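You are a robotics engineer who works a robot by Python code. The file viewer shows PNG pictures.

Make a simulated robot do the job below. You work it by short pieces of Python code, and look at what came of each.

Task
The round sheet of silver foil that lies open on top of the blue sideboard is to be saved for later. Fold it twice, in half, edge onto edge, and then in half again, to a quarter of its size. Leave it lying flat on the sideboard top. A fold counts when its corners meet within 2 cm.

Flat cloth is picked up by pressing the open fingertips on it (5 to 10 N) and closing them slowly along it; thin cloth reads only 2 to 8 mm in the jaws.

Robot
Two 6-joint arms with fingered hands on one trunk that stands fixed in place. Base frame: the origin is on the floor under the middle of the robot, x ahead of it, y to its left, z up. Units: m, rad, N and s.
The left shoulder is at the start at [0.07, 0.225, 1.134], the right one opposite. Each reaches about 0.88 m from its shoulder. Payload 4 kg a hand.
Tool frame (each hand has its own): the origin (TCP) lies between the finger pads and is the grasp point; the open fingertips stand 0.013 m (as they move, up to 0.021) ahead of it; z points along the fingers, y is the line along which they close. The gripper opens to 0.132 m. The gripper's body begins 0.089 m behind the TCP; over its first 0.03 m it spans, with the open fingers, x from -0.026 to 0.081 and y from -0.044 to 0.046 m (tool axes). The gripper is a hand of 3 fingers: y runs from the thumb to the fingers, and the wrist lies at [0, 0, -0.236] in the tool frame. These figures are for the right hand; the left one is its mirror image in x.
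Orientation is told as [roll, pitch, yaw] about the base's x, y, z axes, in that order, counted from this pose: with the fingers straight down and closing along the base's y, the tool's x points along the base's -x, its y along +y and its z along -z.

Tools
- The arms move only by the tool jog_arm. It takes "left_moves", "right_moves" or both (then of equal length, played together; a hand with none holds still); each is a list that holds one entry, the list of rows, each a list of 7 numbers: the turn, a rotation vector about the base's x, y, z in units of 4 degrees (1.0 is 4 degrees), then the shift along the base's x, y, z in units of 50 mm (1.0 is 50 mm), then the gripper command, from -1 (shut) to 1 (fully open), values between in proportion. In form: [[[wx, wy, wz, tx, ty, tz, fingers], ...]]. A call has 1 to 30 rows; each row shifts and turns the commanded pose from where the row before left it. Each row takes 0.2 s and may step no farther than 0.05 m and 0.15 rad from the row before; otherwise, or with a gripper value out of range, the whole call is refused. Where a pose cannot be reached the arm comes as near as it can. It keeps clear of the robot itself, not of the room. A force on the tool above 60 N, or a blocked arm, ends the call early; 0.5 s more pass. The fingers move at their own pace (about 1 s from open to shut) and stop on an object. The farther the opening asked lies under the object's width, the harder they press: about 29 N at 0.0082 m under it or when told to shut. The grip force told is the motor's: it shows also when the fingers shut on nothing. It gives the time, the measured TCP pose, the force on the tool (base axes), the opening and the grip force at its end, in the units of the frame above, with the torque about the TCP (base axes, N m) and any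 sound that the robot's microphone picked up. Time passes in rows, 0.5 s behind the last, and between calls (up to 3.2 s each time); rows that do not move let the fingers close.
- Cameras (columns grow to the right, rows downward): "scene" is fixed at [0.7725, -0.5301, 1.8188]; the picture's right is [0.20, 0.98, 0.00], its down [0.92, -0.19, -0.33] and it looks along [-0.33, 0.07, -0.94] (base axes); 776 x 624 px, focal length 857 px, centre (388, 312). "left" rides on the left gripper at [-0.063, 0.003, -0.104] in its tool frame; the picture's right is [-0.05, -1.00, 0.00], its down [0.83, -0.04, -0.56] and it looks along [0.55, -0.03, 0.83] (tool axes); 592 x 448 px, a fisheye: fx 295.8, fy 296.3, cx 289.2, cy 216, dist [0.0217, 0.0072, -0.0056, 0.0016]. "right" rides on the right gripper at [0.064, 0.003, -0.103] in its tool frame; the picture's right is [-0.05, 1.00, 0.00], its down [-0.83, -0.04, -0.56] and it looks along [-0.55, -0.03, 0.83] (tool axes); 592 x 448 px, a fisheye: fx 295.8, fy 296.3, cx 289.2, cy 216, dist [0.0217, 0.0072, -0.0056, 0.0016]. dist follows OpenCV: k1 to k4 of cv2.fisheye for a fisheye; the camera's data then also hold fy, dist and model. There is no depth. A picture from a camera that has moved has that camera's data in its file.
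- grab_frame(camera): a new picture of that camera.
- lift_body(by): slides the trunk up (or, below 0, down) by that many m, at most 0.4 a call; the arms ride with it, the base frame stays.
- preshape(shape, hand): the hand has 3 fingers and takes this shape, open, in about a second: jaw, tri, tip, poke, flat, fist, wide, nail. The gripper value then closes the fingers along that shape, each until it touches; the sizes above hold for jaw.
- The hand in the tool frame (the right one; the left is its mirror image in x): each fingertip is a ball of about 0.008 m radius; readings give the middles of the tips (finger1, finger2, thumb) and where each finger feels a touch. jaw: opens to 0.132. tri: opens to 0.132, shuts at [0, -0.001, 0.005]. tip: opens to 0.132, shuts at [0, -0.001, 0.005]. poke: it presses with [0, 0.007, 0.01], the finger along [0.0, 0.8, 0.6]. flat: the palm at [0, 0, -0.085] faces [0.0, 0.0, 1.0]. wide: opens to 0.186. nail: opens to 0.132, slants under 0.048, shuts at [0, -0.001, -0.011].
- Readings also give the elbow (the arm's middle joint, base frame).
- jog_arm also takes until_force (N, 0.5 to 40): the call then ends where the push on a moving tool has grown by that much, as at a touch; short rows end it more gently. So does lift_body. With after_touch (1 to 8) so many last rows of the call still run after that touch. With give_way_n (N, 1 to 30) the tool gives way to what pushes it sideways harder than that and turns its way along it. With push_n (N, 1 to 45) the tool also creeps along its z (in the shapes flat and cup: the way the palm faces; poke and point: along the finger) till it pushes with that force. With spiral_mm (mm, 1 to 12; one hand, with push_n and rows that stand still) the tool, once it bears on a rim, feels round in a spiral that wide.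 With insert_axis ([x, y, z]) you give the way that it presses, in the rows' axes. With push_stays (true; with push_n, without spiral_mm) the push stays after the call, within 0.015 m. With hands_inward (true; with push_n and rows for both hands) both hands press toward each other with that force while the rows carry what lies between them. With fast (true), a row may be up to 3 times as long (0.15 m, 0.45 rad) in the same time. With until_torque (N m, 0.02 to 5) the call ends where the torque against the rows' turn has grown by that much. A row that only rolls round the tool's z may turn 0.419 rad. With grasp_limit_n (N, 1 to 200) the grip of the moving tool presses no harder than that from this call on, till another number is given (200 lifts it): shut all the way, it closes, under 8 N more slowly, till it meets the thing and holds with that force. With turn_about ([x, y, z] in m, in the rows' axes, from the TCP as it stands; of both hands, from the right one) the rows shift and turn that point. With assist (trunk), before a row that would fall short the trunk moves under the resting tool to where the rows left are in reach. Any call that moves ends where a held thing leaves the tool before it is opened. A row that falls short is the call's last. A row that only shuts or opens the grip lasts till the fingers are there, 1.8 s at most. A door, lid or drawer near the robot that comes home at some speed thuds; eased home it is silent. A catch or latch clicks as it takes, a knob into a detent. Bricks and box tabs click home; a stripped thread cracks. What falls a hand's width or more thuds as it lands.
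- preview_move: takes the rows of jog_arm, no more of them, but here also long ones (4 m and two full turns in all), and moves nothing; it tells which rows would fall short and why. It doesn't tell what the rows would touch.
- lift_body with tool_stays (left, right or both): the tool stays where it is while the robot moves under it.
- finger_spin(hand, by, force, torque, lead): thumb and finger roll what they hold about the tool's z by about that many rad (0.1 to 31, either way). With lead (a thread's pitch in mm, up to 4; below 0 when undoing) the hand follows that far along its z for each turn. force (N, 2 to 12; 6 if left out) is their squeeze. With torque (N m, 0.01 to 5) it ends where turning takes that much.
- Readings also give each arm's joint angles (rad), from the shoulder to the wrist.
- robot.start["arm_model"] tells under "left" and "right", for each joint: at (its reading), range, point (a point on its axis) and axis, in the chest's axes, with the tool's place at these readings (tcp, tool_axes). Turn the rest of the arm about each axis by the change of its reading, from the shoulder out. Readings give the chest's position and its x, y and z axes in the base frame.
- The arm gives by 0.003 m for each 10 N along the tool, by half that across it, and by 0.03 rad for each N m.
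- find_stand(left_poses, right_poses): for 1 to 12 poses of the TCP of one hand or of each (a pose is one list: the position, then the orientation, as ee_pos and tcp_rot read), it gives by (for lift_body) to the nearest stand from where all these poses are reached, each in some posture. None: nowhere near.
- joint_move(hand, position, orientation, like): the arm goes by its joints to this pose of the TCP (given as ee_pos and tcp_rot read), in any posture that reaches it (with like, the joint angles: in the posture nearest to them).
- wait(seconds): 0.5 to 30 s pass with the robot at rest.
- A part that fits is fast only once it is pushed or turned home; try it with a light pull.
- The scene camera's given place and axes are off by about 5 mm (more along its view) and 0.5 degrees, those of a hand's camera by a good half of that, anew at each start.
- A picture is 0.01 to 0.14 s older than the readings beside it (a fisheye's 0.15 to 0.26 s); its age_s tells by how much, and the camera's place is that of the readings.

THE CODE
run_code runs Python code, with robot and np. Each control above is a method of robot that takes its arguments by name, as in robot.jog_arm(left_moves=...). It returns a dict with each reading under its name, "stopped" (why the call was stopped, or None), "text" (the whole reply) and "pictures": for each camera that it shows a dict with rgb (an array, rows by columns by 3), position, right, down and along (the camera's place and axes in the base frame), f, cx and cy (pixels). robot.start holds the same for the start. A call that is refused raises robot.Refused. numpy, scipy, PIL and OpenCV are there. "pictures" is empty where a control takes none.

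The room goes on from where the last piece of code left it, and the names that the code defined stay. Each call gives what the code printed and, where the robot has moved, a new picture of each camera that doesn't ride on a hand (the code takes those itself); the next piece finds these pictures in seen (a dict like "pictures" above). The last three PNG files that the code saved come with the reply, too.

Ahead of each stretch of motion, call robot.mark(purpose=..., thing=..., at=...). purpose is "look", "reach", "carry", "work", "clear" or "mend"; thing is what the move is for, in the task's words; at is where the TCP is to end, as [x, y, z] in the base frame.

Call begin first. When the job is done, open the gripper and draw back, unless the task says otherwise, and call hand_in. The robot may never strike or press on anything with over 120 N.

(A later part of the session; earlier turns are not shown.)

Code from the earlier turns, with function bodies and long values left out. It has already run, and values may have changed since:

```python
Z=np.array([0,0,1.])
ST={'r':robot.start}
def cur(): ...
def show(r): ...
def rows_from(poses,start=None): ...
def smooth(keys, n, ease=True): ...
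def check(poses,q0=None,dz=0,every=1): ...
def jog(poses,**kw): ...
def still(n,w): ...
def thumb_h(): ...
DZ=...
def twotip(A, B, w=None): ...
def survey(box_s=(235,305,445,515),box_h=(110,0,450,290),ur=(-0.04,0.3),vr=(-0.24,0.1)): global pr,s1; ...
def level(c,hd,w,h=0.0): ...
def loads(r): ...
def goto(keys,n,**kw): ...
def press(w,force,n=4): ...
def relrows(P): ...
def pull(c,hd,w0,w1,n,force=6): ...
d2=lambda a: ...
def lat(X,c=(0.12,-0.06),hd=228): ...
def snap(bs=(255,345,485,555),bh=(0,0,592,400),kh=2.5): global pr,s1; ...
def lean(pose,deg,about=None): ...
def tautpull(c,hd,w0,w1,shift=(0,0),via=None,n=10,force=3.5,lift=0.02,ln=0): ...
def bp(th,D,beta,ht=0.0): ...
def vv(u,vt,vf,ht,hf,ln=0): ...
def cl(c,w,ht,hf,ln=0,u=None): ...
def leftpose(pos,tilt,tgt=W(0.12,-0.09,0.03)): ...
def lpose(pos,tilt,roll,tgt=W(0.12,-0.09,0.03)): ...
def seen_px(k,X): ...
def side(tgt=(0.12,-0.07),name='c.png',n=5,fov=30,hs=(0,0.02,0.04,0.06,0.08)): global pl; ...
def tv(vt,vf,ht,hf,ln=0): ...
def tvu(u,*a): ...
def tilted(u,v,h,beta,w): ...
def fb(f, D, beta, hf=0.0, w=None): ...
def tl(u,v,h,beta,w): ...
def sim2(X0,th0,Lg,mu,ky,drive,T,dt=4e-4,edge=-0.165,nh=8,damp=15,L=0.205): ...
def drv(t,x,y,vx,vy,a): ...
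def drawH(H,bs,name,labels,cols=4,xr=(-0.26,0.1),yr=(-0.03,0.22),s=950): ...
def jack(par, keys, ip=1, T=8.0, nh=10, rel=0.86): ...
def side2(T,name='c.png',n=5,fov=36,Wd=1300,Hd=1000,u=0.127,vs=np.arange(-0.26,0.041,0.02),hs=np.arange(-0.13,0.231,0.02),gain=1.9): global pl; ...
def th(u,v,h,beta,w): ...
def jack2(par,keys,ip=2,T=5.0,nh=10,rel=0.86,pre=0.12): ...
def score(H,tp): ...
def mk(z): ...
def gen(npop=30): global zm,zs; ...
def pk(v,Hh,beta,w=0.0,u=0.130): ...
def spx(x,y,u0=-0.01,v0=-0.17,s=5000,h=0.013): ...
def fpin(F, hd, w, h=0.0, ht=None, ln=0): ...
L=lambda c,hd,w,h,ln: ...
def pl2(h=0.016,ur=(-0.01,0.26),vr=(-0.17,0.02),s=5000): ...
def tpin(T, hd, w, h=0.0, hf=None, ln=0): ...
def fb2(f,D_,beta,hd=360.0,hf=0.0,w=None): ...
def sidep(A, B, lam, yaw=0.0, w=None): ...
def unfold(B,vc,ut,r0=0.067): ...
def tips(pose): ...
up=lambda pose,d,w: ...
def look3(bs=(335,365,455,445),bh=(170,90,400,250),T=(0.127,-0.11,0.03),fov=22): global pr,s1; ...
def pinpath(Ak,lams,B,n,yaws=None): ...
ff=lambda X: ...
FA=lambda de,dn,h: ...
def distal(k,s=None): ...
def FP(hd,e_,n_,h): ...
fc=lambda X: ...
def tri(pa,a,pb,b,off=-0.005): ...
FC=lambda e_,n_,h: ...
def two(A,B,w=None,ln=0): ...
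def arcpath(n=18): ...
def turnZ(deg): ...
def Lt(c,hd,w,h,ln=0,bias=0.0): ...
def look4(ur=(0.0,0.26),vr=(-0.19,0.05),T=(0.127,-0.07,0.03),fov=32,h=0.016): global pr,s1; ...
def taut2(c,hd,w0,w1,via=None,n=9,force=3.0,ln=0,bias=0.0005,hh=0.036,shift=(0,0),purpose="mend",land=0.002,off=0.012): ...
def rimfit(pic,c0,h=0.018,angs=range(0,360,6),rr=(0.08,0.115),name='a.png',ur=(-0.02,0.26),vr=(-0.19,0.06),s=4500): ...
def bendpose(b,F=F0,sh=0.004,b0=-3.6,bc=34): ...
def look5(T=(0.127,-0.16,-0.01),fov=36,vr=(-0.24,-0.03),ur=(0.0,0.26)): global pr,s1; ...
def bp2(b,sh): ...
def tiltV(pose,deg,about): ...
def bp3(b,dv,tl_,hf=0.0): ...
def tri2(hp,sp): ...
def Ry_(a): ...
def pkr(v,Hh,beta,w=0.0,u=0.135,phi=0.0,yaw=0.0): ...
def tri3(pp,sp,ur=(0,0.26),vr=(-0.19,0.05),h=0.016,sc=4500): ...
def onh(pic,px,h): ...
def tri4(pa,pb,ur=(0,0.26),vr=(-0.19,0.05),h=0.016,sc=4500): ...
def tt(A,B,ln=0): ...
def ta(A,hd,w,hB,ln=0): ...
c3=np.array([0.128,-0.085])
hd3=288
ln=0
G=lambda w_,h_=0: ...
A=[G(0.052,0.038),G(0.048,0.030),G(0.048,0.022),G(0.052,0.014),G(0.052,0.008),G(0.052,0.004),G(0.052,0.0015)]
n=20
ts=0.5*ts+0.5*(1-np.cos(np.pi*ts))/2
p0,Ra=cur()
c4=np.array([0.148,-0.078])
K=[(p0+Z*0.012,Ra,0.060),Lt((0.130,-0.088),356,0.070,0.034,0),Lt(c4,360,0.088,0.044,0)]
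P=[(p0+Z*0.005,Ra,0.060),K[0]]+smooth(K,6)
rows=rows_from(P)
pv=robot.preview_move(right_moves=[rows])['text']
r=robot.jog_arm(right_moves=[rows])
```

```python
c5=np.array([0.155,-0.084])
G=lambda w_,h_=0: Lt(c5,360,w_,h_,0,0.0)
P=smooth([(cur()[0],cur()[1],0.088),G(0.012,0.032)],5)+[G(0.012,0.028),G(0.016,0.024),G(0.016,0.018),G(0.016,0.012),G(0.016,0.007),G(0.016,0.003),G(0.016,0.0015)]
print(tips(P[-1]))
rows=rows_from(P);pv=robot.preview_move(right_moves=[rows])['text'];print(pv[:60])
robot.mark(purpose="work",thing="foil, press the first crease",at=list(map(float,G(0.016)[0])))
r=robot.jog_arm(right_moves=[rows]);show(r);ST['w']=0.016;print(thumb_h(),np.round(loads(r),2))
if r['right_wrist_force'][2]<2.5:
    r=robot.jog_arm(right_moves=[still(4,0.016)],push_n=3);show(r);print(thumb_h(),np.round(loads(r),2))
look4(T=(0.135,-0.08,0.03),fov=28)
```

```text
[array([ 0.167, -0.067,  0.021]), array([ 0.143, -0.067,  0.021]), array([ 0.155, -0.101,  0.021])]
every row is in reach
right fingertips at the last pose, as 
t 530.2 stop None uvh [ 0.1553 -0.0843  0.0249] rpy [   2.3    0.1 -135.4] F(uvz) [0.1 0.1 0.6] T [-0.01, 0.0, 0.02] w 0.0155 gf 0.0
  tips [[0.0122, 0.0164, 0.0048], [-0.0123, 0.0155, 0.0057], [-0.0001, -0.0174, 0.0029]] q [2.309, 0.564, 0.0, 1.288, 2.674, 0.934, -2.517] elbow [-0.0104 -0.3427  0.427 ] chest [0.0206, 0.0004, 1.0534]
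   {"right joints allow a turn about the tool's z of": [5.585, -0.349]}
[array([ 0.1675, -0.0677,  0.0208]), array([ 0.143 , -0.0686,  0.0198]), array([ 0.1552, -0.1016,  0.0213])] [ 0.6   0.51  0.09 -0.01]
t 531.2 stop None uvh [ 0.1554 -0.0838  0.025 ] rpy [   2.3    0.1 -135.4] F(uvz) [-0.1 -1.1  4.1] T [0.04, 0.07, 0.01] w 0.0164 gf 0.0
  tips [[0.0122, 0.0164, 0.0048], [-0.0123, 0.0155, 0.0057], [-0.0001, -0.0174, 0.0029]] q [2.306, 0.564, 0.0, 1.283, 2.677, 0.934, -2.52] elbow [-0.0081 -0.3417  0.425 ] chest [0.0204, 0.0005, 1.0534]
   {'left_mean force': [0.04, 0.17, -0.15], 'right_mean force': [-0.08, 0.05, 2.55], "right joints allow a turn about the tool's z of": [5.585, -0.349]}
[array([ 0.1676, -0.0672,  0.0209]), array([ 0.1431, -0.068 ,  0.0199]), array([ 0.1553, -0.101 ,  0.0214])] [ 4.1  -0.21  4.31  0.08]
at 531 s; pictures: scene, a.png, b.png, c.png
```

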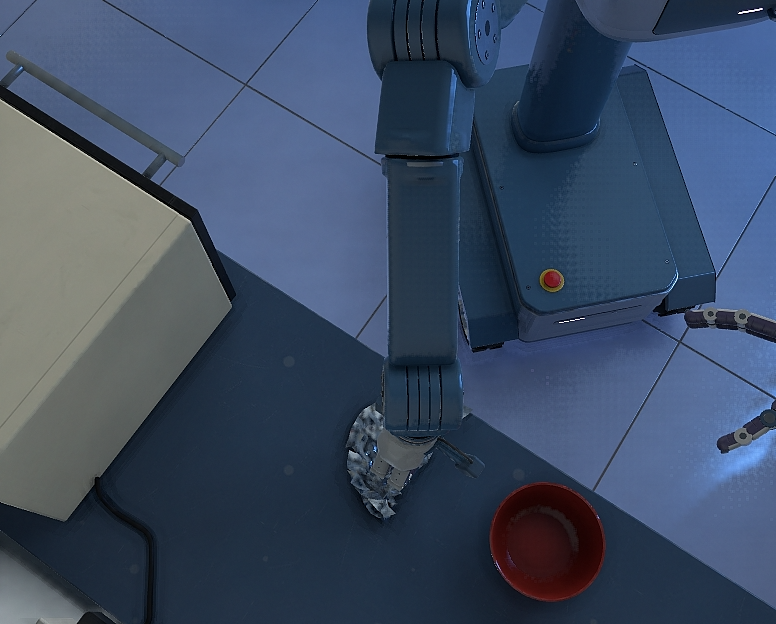

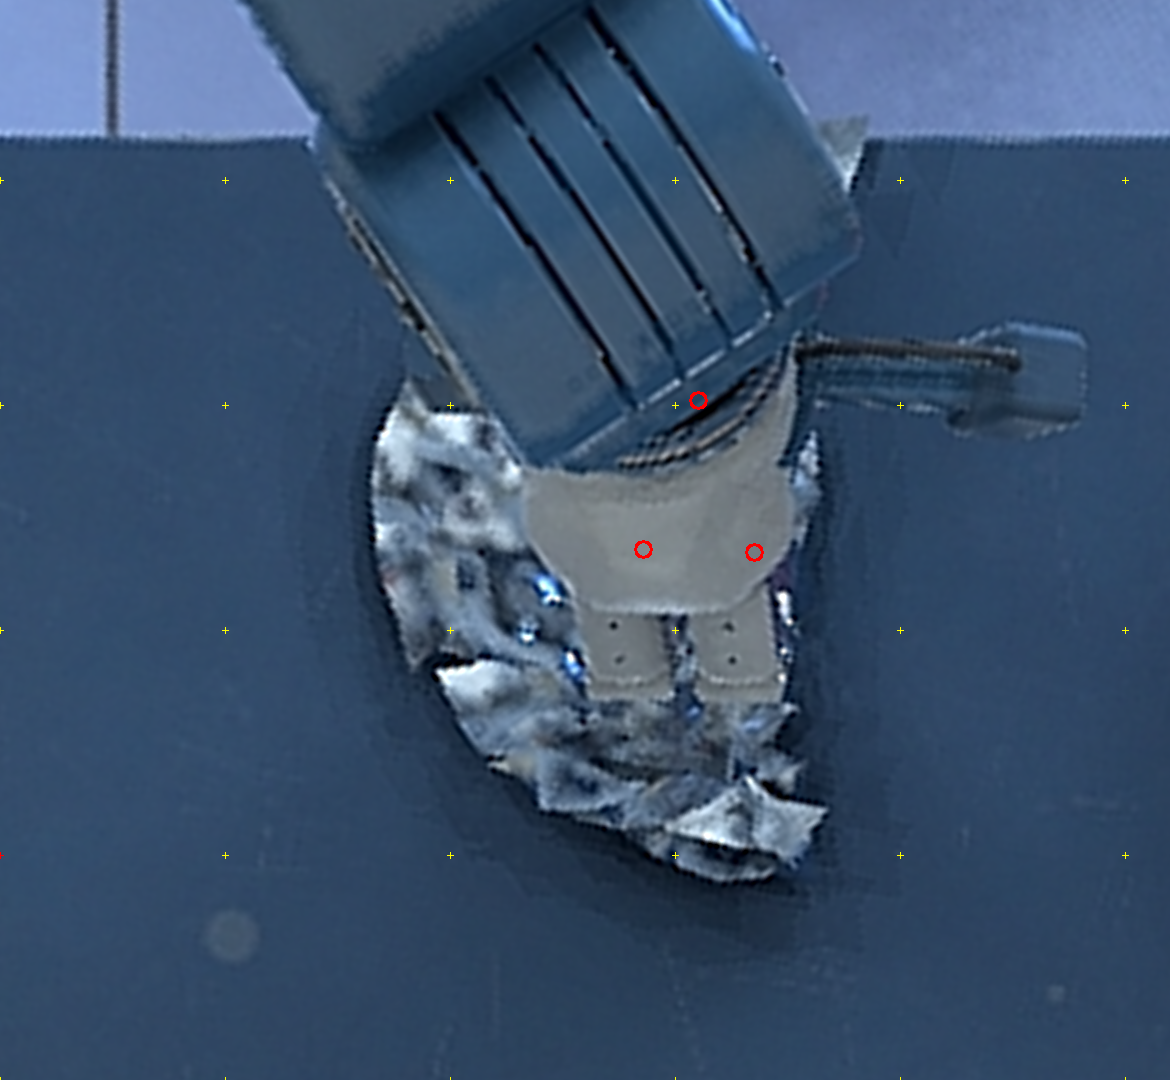

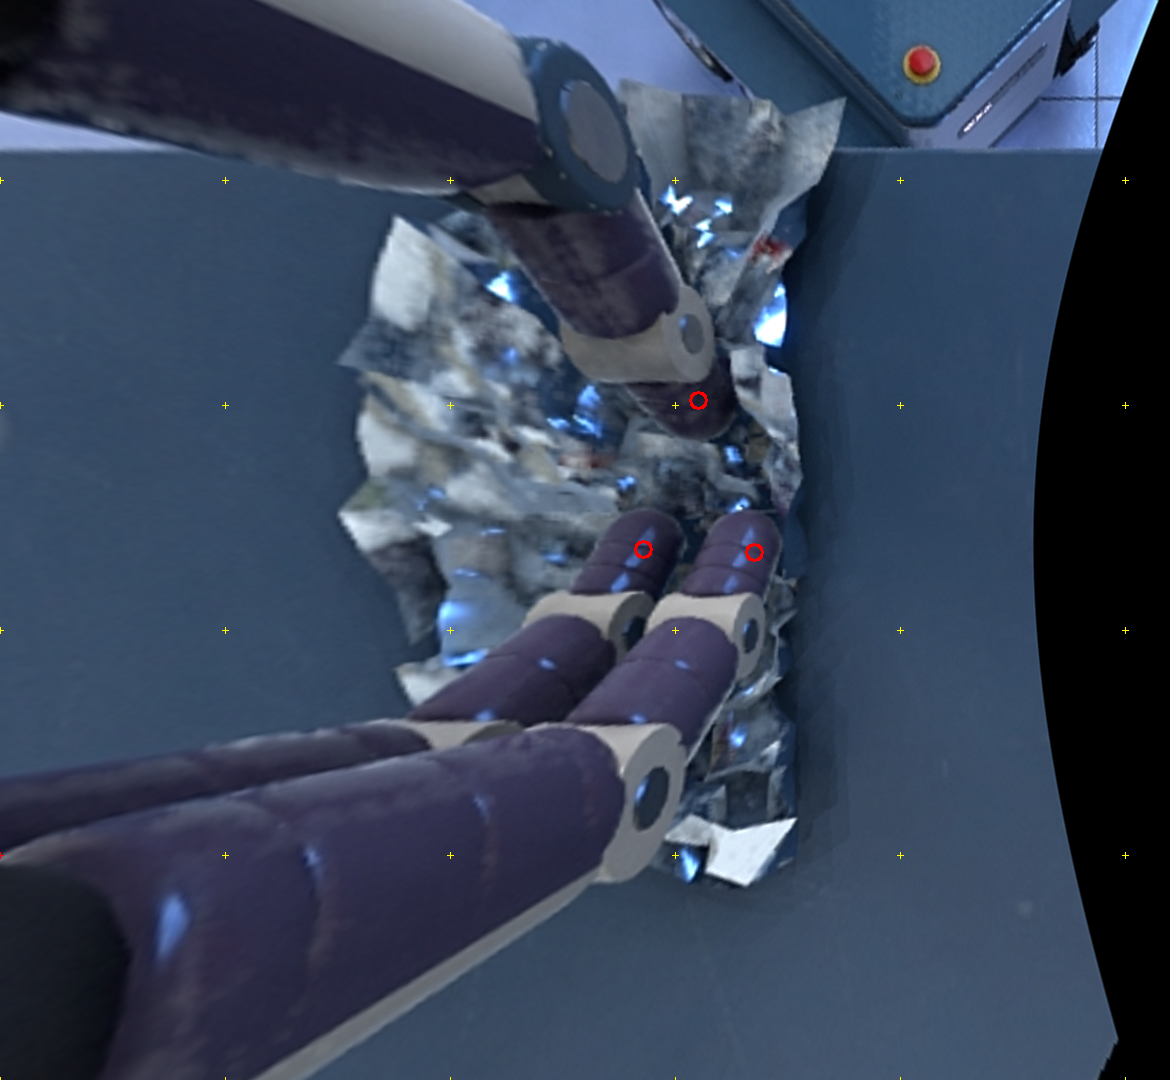

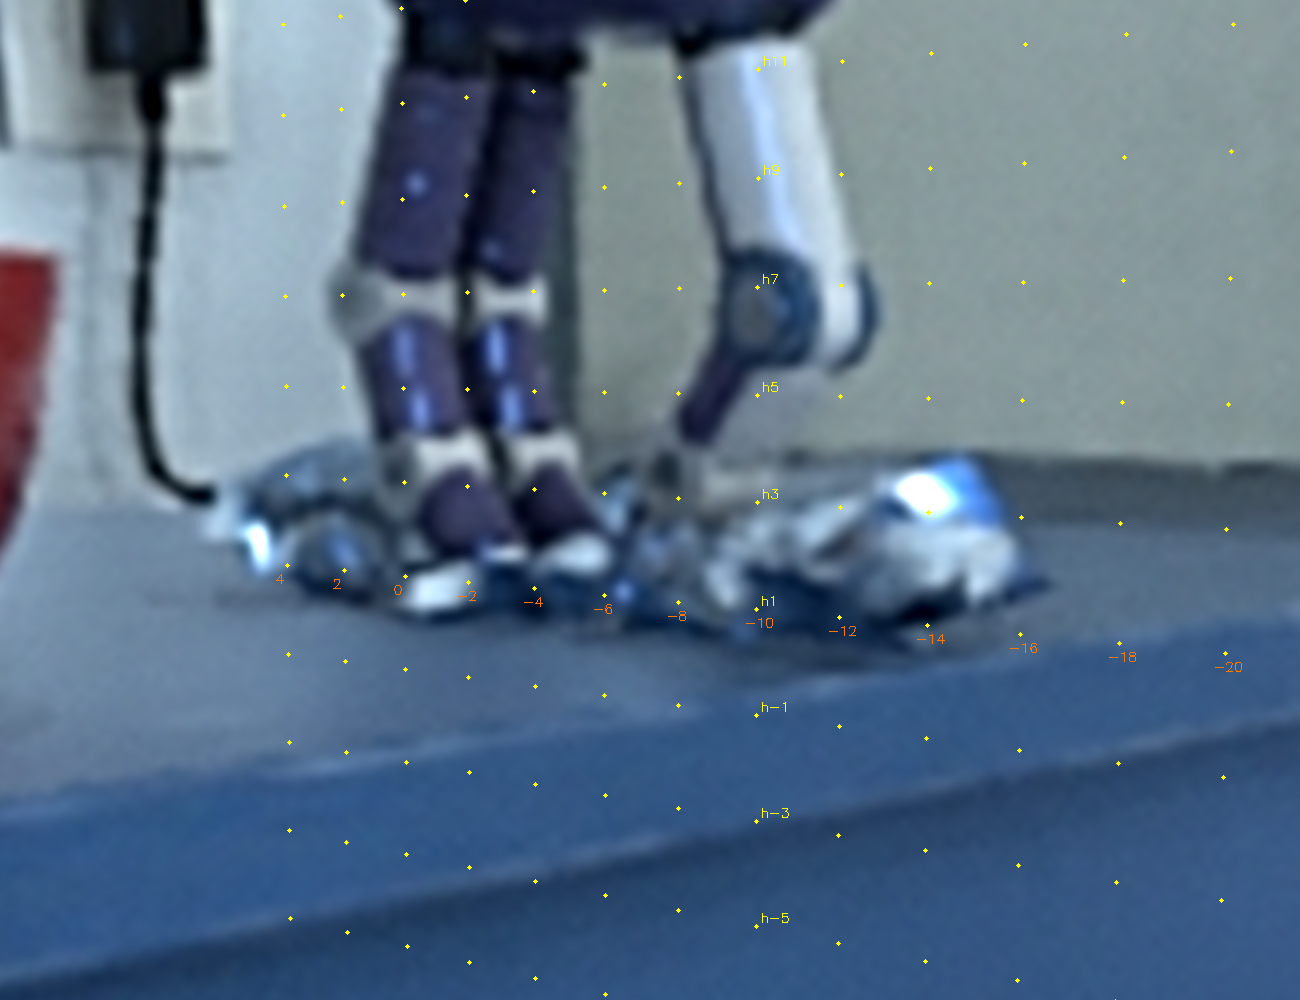

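```python
p0,Ra=cur()
c4=np.array([0.155,-0.080])
K=[(p0+Z*0.016,Ra,0.016),Lt(c4,360,0.030,0.034,0),Lt(c4,360,0.088,0.040,0)]
P=[(p0+Z*0.006,Ra,0.016),K[0]]+smooth(K,6)
rows=rows_from(P)
robot.mark(purpose="reach",thing="half-folded foil, beside its crease",at=list(map(float,Lt(c4,360,0.092,0.0,0)[0])))
r=robot.jog_arm(right_moves=[rows]);show(r);ST['w']=0.088
look4(T=(0.135,-0.08,0.03),fov=28)
```

```text
t 533.3 stop None uvh [ 0.1553 -0.0794  0.0629] rpy [   0.8    0.1 -135.2] F(uvz) [ 0.1 -0.3  1. ] T [0.0, -0.01, -0.04] w 0.0837 gf 0.0
  tips [[0.0117, 0.051, 0.0058], [-0.0121, 0.0506, 0.0061], [-0.0001, -0.052, 0.0042]] q [2.344, 0.555, 0.0, 1.216, 2.71, 1.056, -2.56] elbow [-0.0115 -0.3497  0.4317] chest [0.0208, 0.0002, 1.0534]
   {"right joints allow a turn about the tool's z of": [5.585, -0.349]}
at 533 s; pictures: scene, a.png, b.png, c.png
```

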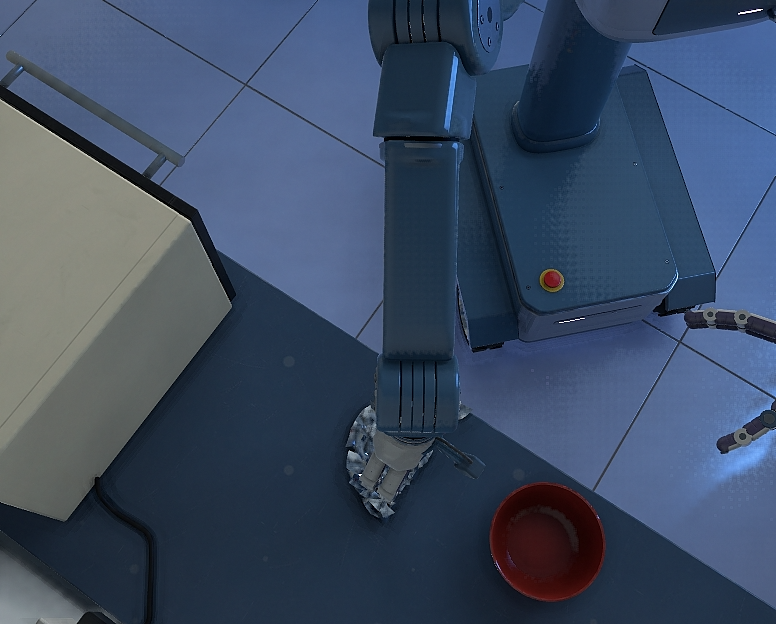

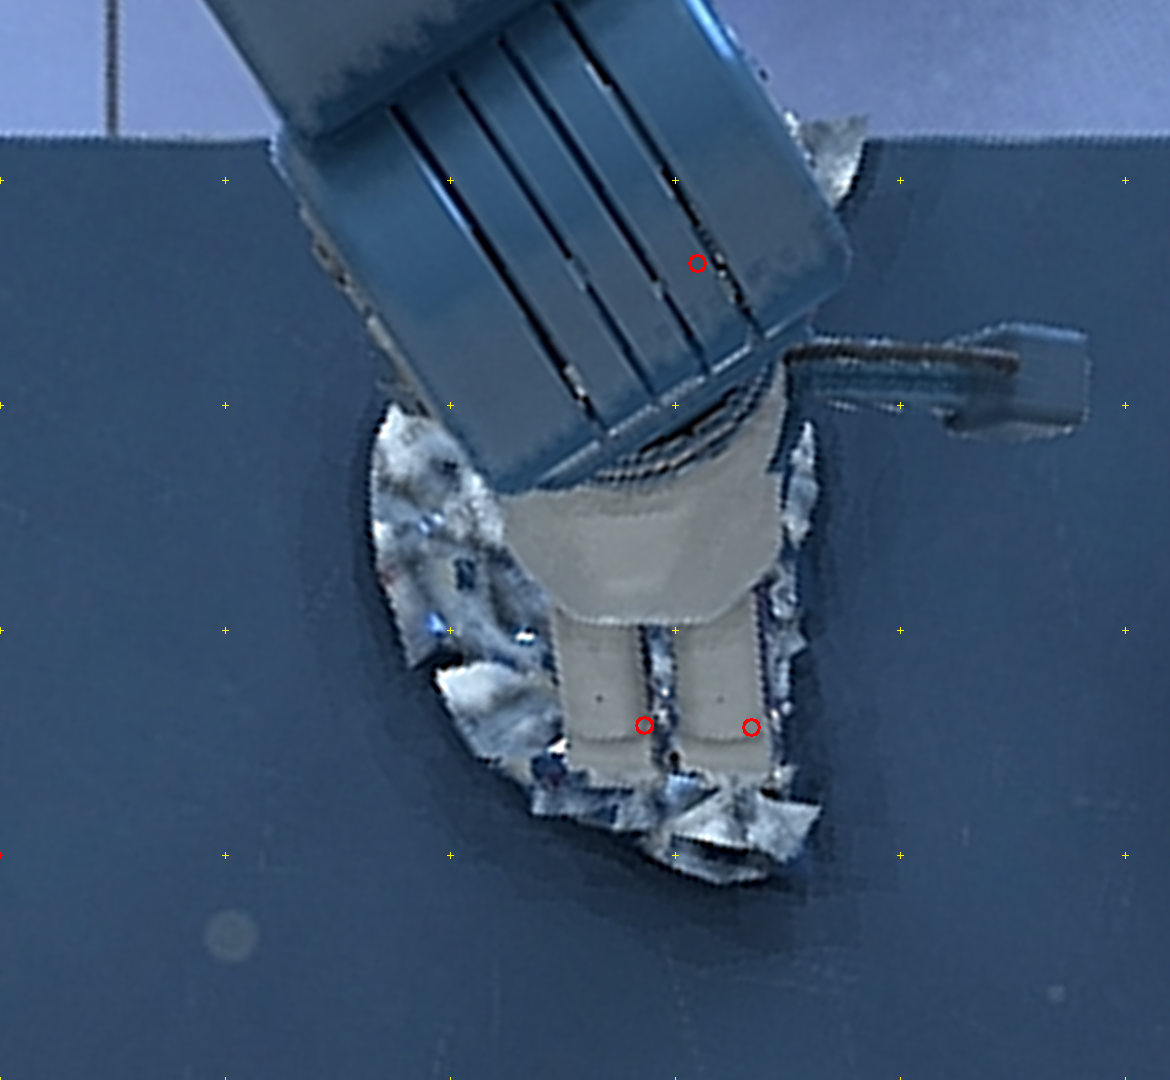

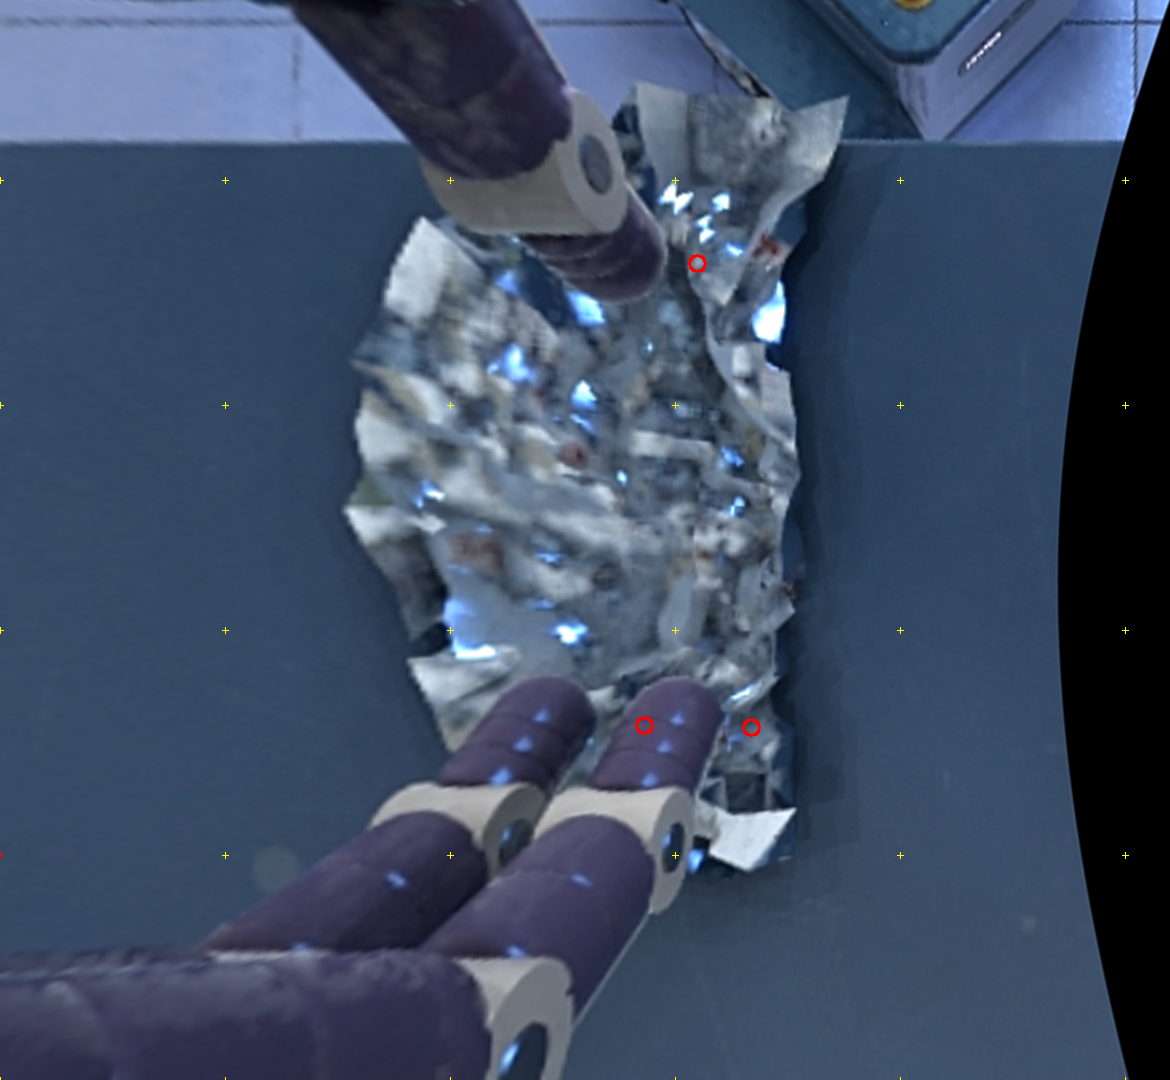

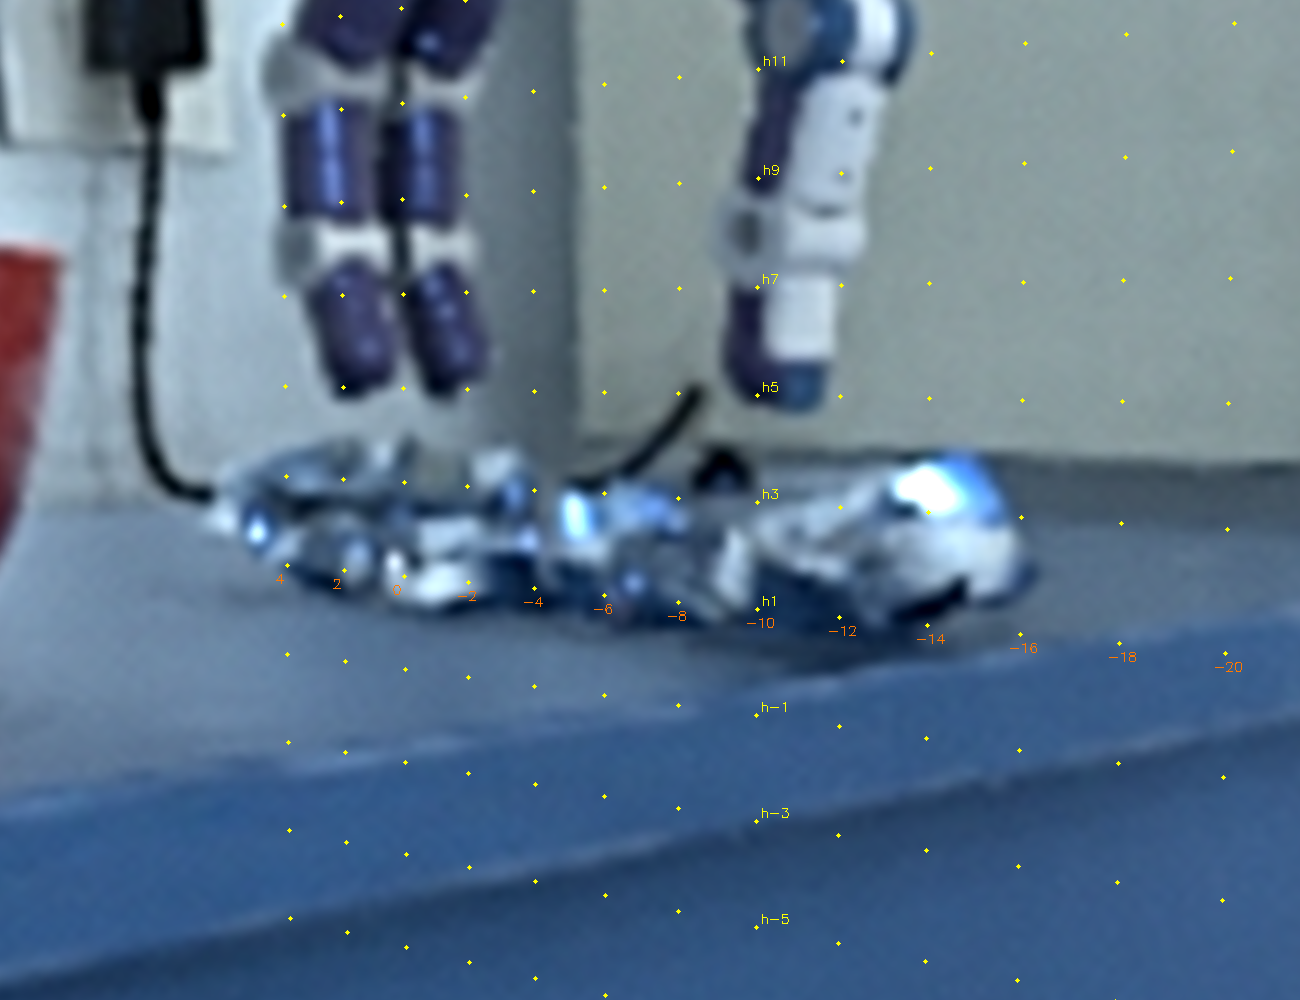

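```python
c6=np.array([0.157,-0.082])
G=lambda w_,h_=0: Lt(c6,359,w_,h_,0,0.0)
P=[G(0.100,0.036),G(0.112,0.031),G(0.116,0.026),G(0.116,0.021),G(0.120,0.016),G(0.120,0.011),G(0.120,0.006),G(0.120,0.003),G(0.120,0.001)]
print(tips(P[-1]))
rows=rows_from(P);pv=robot.preview_move(right_moves=[rows])['text'];print(pv[:60])
robot.mark(purpose="work",thing="foil, press the first crease's ends",at=list(map(float,G(0.12)[0])))
r=robot.jog_arm(right_moves=[rows]);show(r);ST['w']=0.120;print(thumb_h(),np.round(loads(r),2))
if r['right_wrist_force'][2]<2.0:
    r=robot.jog_arm(right_moves=[still(4,0.120)],push_n=2.5);show(r);print(thumb_h(),np.round(loads(r),2))
look4(T=(0.135,-0.08,0.03),fov=28)
```

```text
[array([ 0.1678, -0.0128,  0.0205]), array([ 0.1438, -0.0132,  0.0205]), array([ 0.1582, -0.151 ,  0.0205])]
every row is in reach
right fingertips at the last pose, as 
t 535.4 stop None uvh [ 0.1567 -0.0826  0.0232] rpy [   0.3   -0.1 -136.5] F(uvz) [0.6 0.6 0.6] T [-0.01, -0.03, 0.02] w 0.1184 gf 0.0
  tips [[0.0118, 0.0684, 0.0046], [-0.0119, 0.0685, 0.0049], [-0.0002, -0.0694, 0.0035]] q [2.272, 0.553, 0.0, 1.227, 2.726, 0.986, -2.539] elbow [-0.0011 -0.3424  0.4186] chest [0.0208, 0.0002, 1.0534]
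   {"right joints allow a turn about the tool's z of": [5.585, -0.349]}
[array([ 0.1671, -0.014 ,  0.0189]), array([ 0.1434, -0.0144,  0.0187]), array([ 0.1579, -0.152 ,  0.0194])] [ 0.6   0.5   0.1  -0.03]
t 536.4 stop None uvh [ 0.1567 -0.0828  0.0227] rpy [   0.3   -0.1 -136.5] F(uvz) [ 0.3 -0.4  2.4] T [0.02, 0.07, 0.0] w 0.119 gf 0.1
  tips [[0.0118, 0.0684, 0.0046], [-0.0119, 0.0685, 0.0049], [-0.0002, -0.0694, 0.0035]] q [2.267, 0.553, 0.0, 1.223, 2.73, 0.986, -2.543] elbow [-0.0046 -0.3402  0.4154] chest [0.0205, 0.0005, 1.0534]
   {'left_mean force': [0.1, 0.05, -0.13], 'right_mean force': [0.09, 0.03, 0.75], "right joints allow a turn about the tool's z of": [5.585, -0.349]}
[array([ 0.1671, -0.0141,  0.0184]), array([ 0.1434, -0.0145,  0.0182]), array([ 0.1579, -0.1521,  0.0189])] [2.4  0.74 1.66 0.06]
at 536 s; pictures: scene, a.png, b.png, c.png
```

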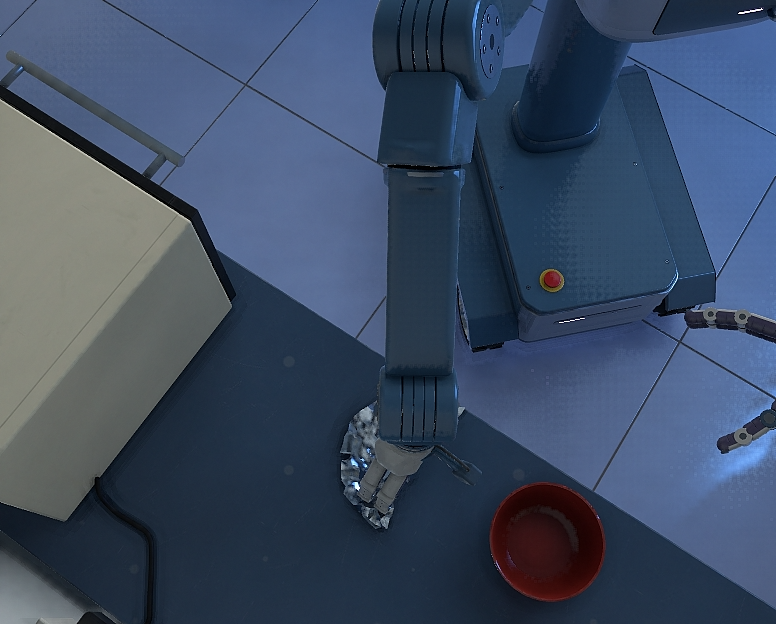

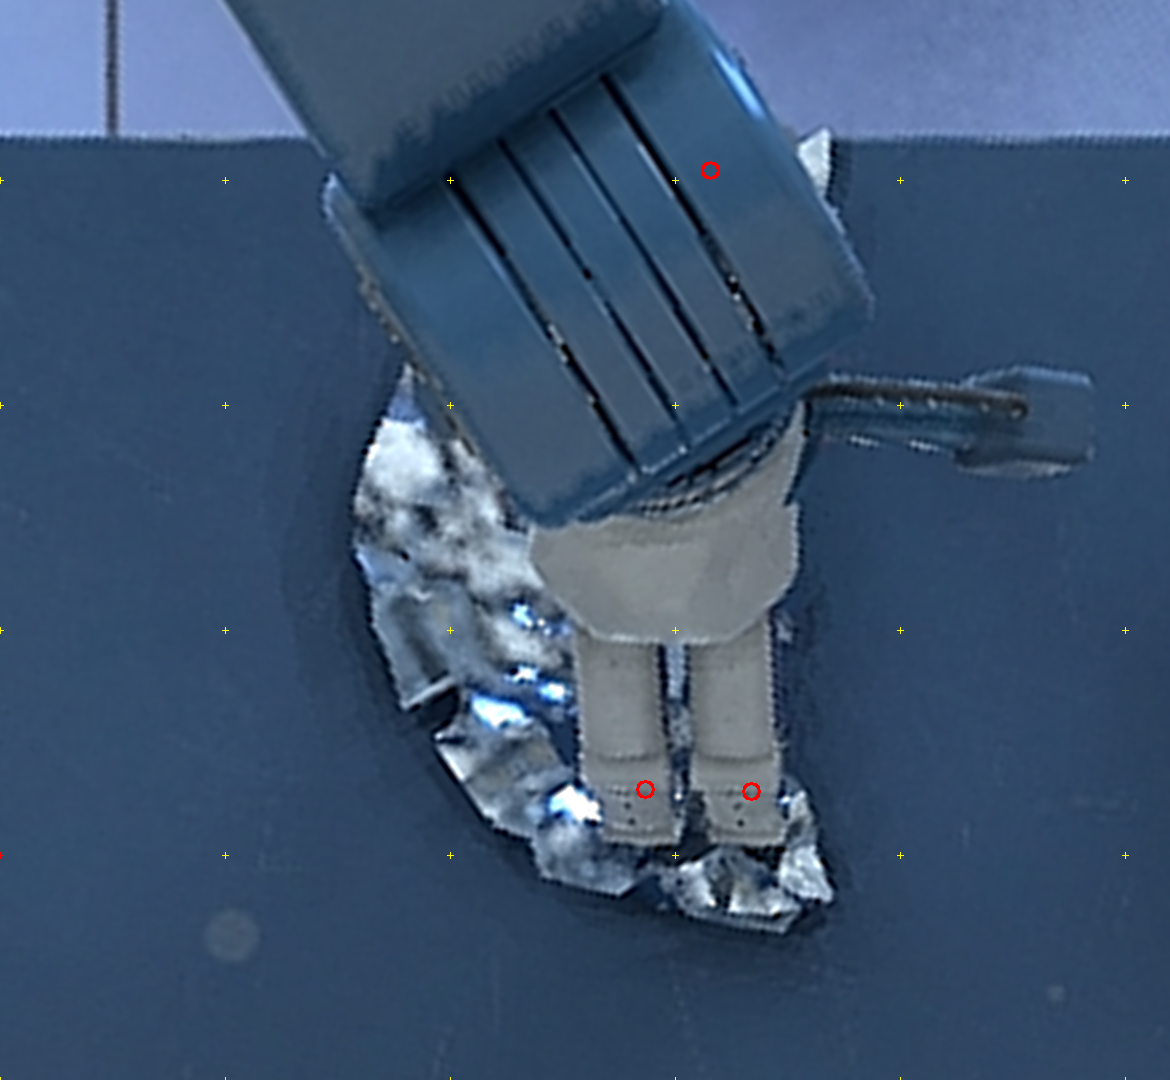

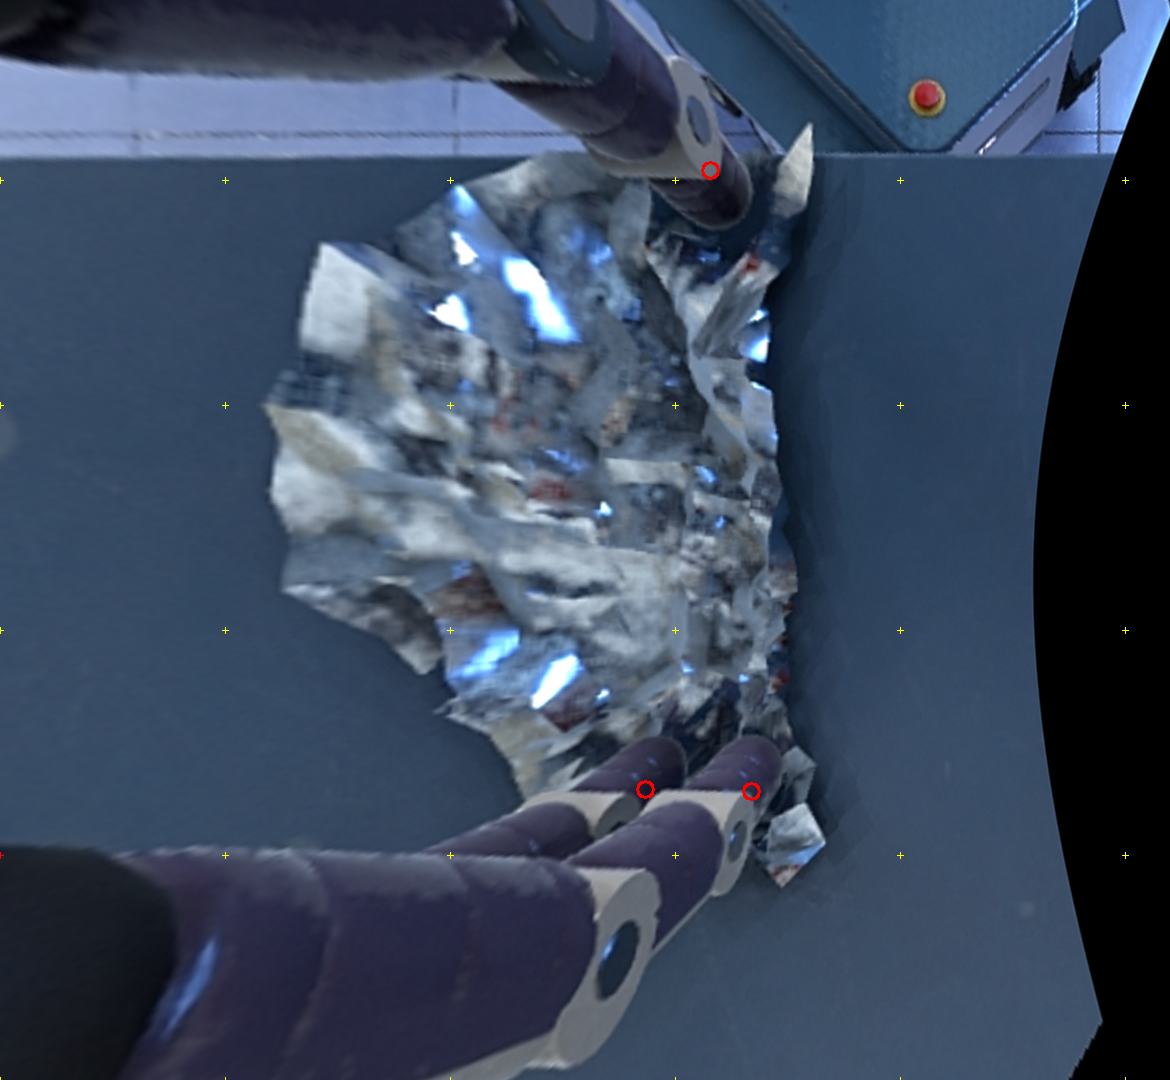

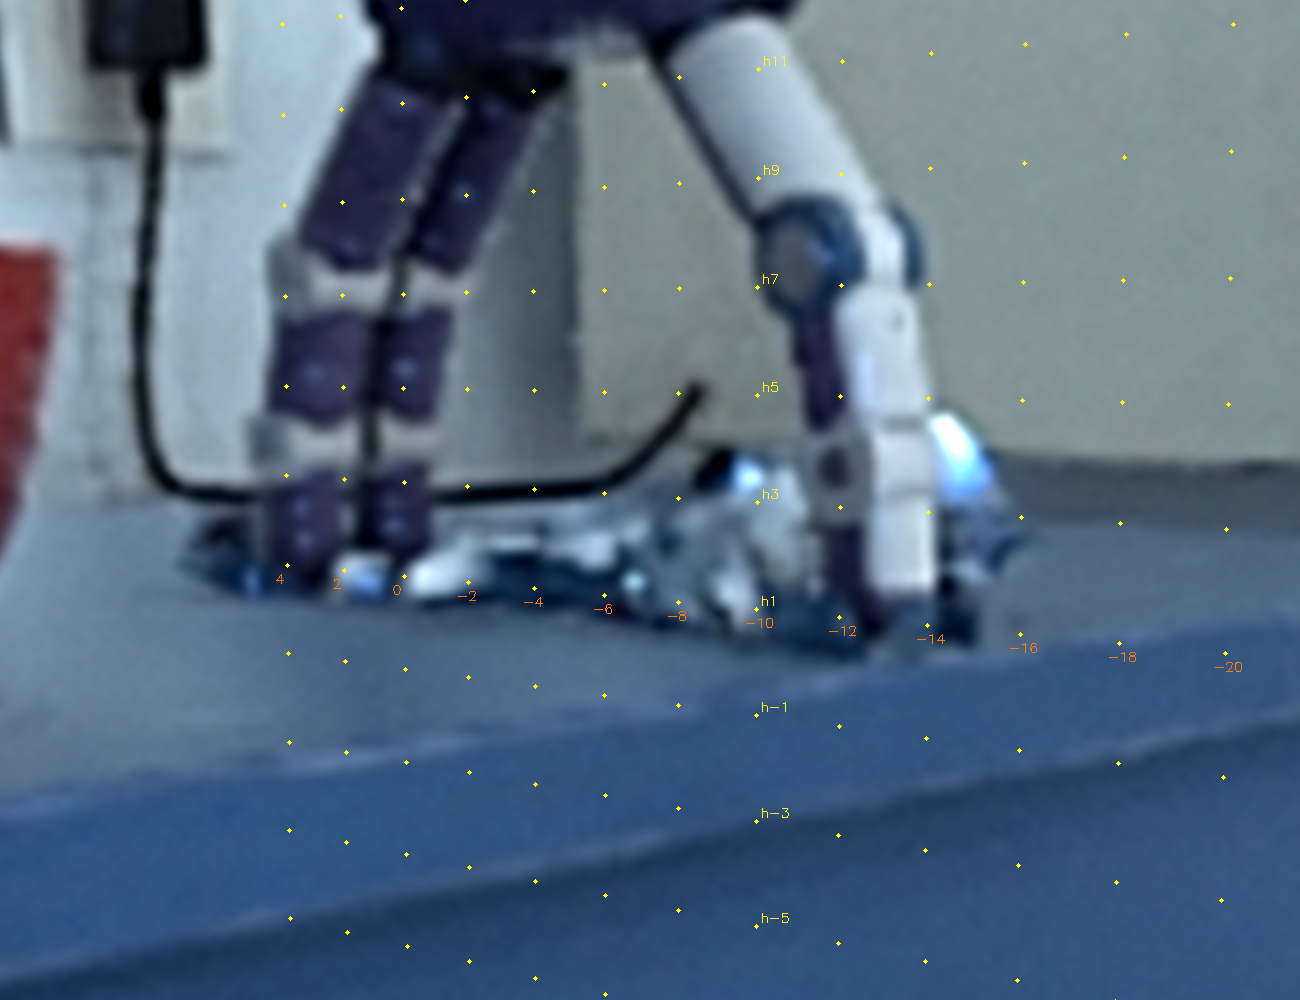

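```python
p0,Ra=cur()
c7=np.array([0.151,-0.067])
K=[(p0+Z*0.014,Ra,0.120),Lt((0.154,-0.076),360,0.110,0.026,0),Lt(c7,360,0.084,0.028,0)]
P=[(p0+Z*0.006,Ra,0.120),K[0]]+smooth(K,4)+[Lt(c7,360,0.088,0.026,0)]
rows=rows_from(P);pv=robot.preview_move(right_moves=[rows_from(P+[Lt(c7,360,0.088,0.0,0)])])['text'];print(pv[:60])
robot.mark(purpose="reach",thing="half-folded foil, beside its crease",at=list(map(float,Lt(c7,360,0.088,0.0,0)[0])))
r=robot.jog_arm(right_moves=[rows]);show(r);ST['w']=0.088
look4(T=(0.135,-0.08,0.03),fov=28)
```

```text
every row is in reach
right fingertips at the last pose, as 
t 538.3 stop None uvh [ 0.1506 -0.0675  0.0492] rpy [   0.7    0.  -135.4] F(uvz) [-0.6  0.   0. ] T [0.04, 0.03, -0.01] w 0.0902 gf 2.3
  tips [[0.0119, 0.0517, 0.0043], [-0.0122, 0.0517, 0.0048], [-0.0007, -0.0555, 0.0034]] q [2.29, 0.564, 0.0, 1.159, 2.73, 1.056, -2.592] elbow [-0.007  -0.3435  0.4213] chest [0.0207, 0.0003, 1.0534]
   {"right joints allow a turn about the tool's z of": [5.585, -0.349]}
at 538 s; pictures: scene, a.png, b.png, c.png
```

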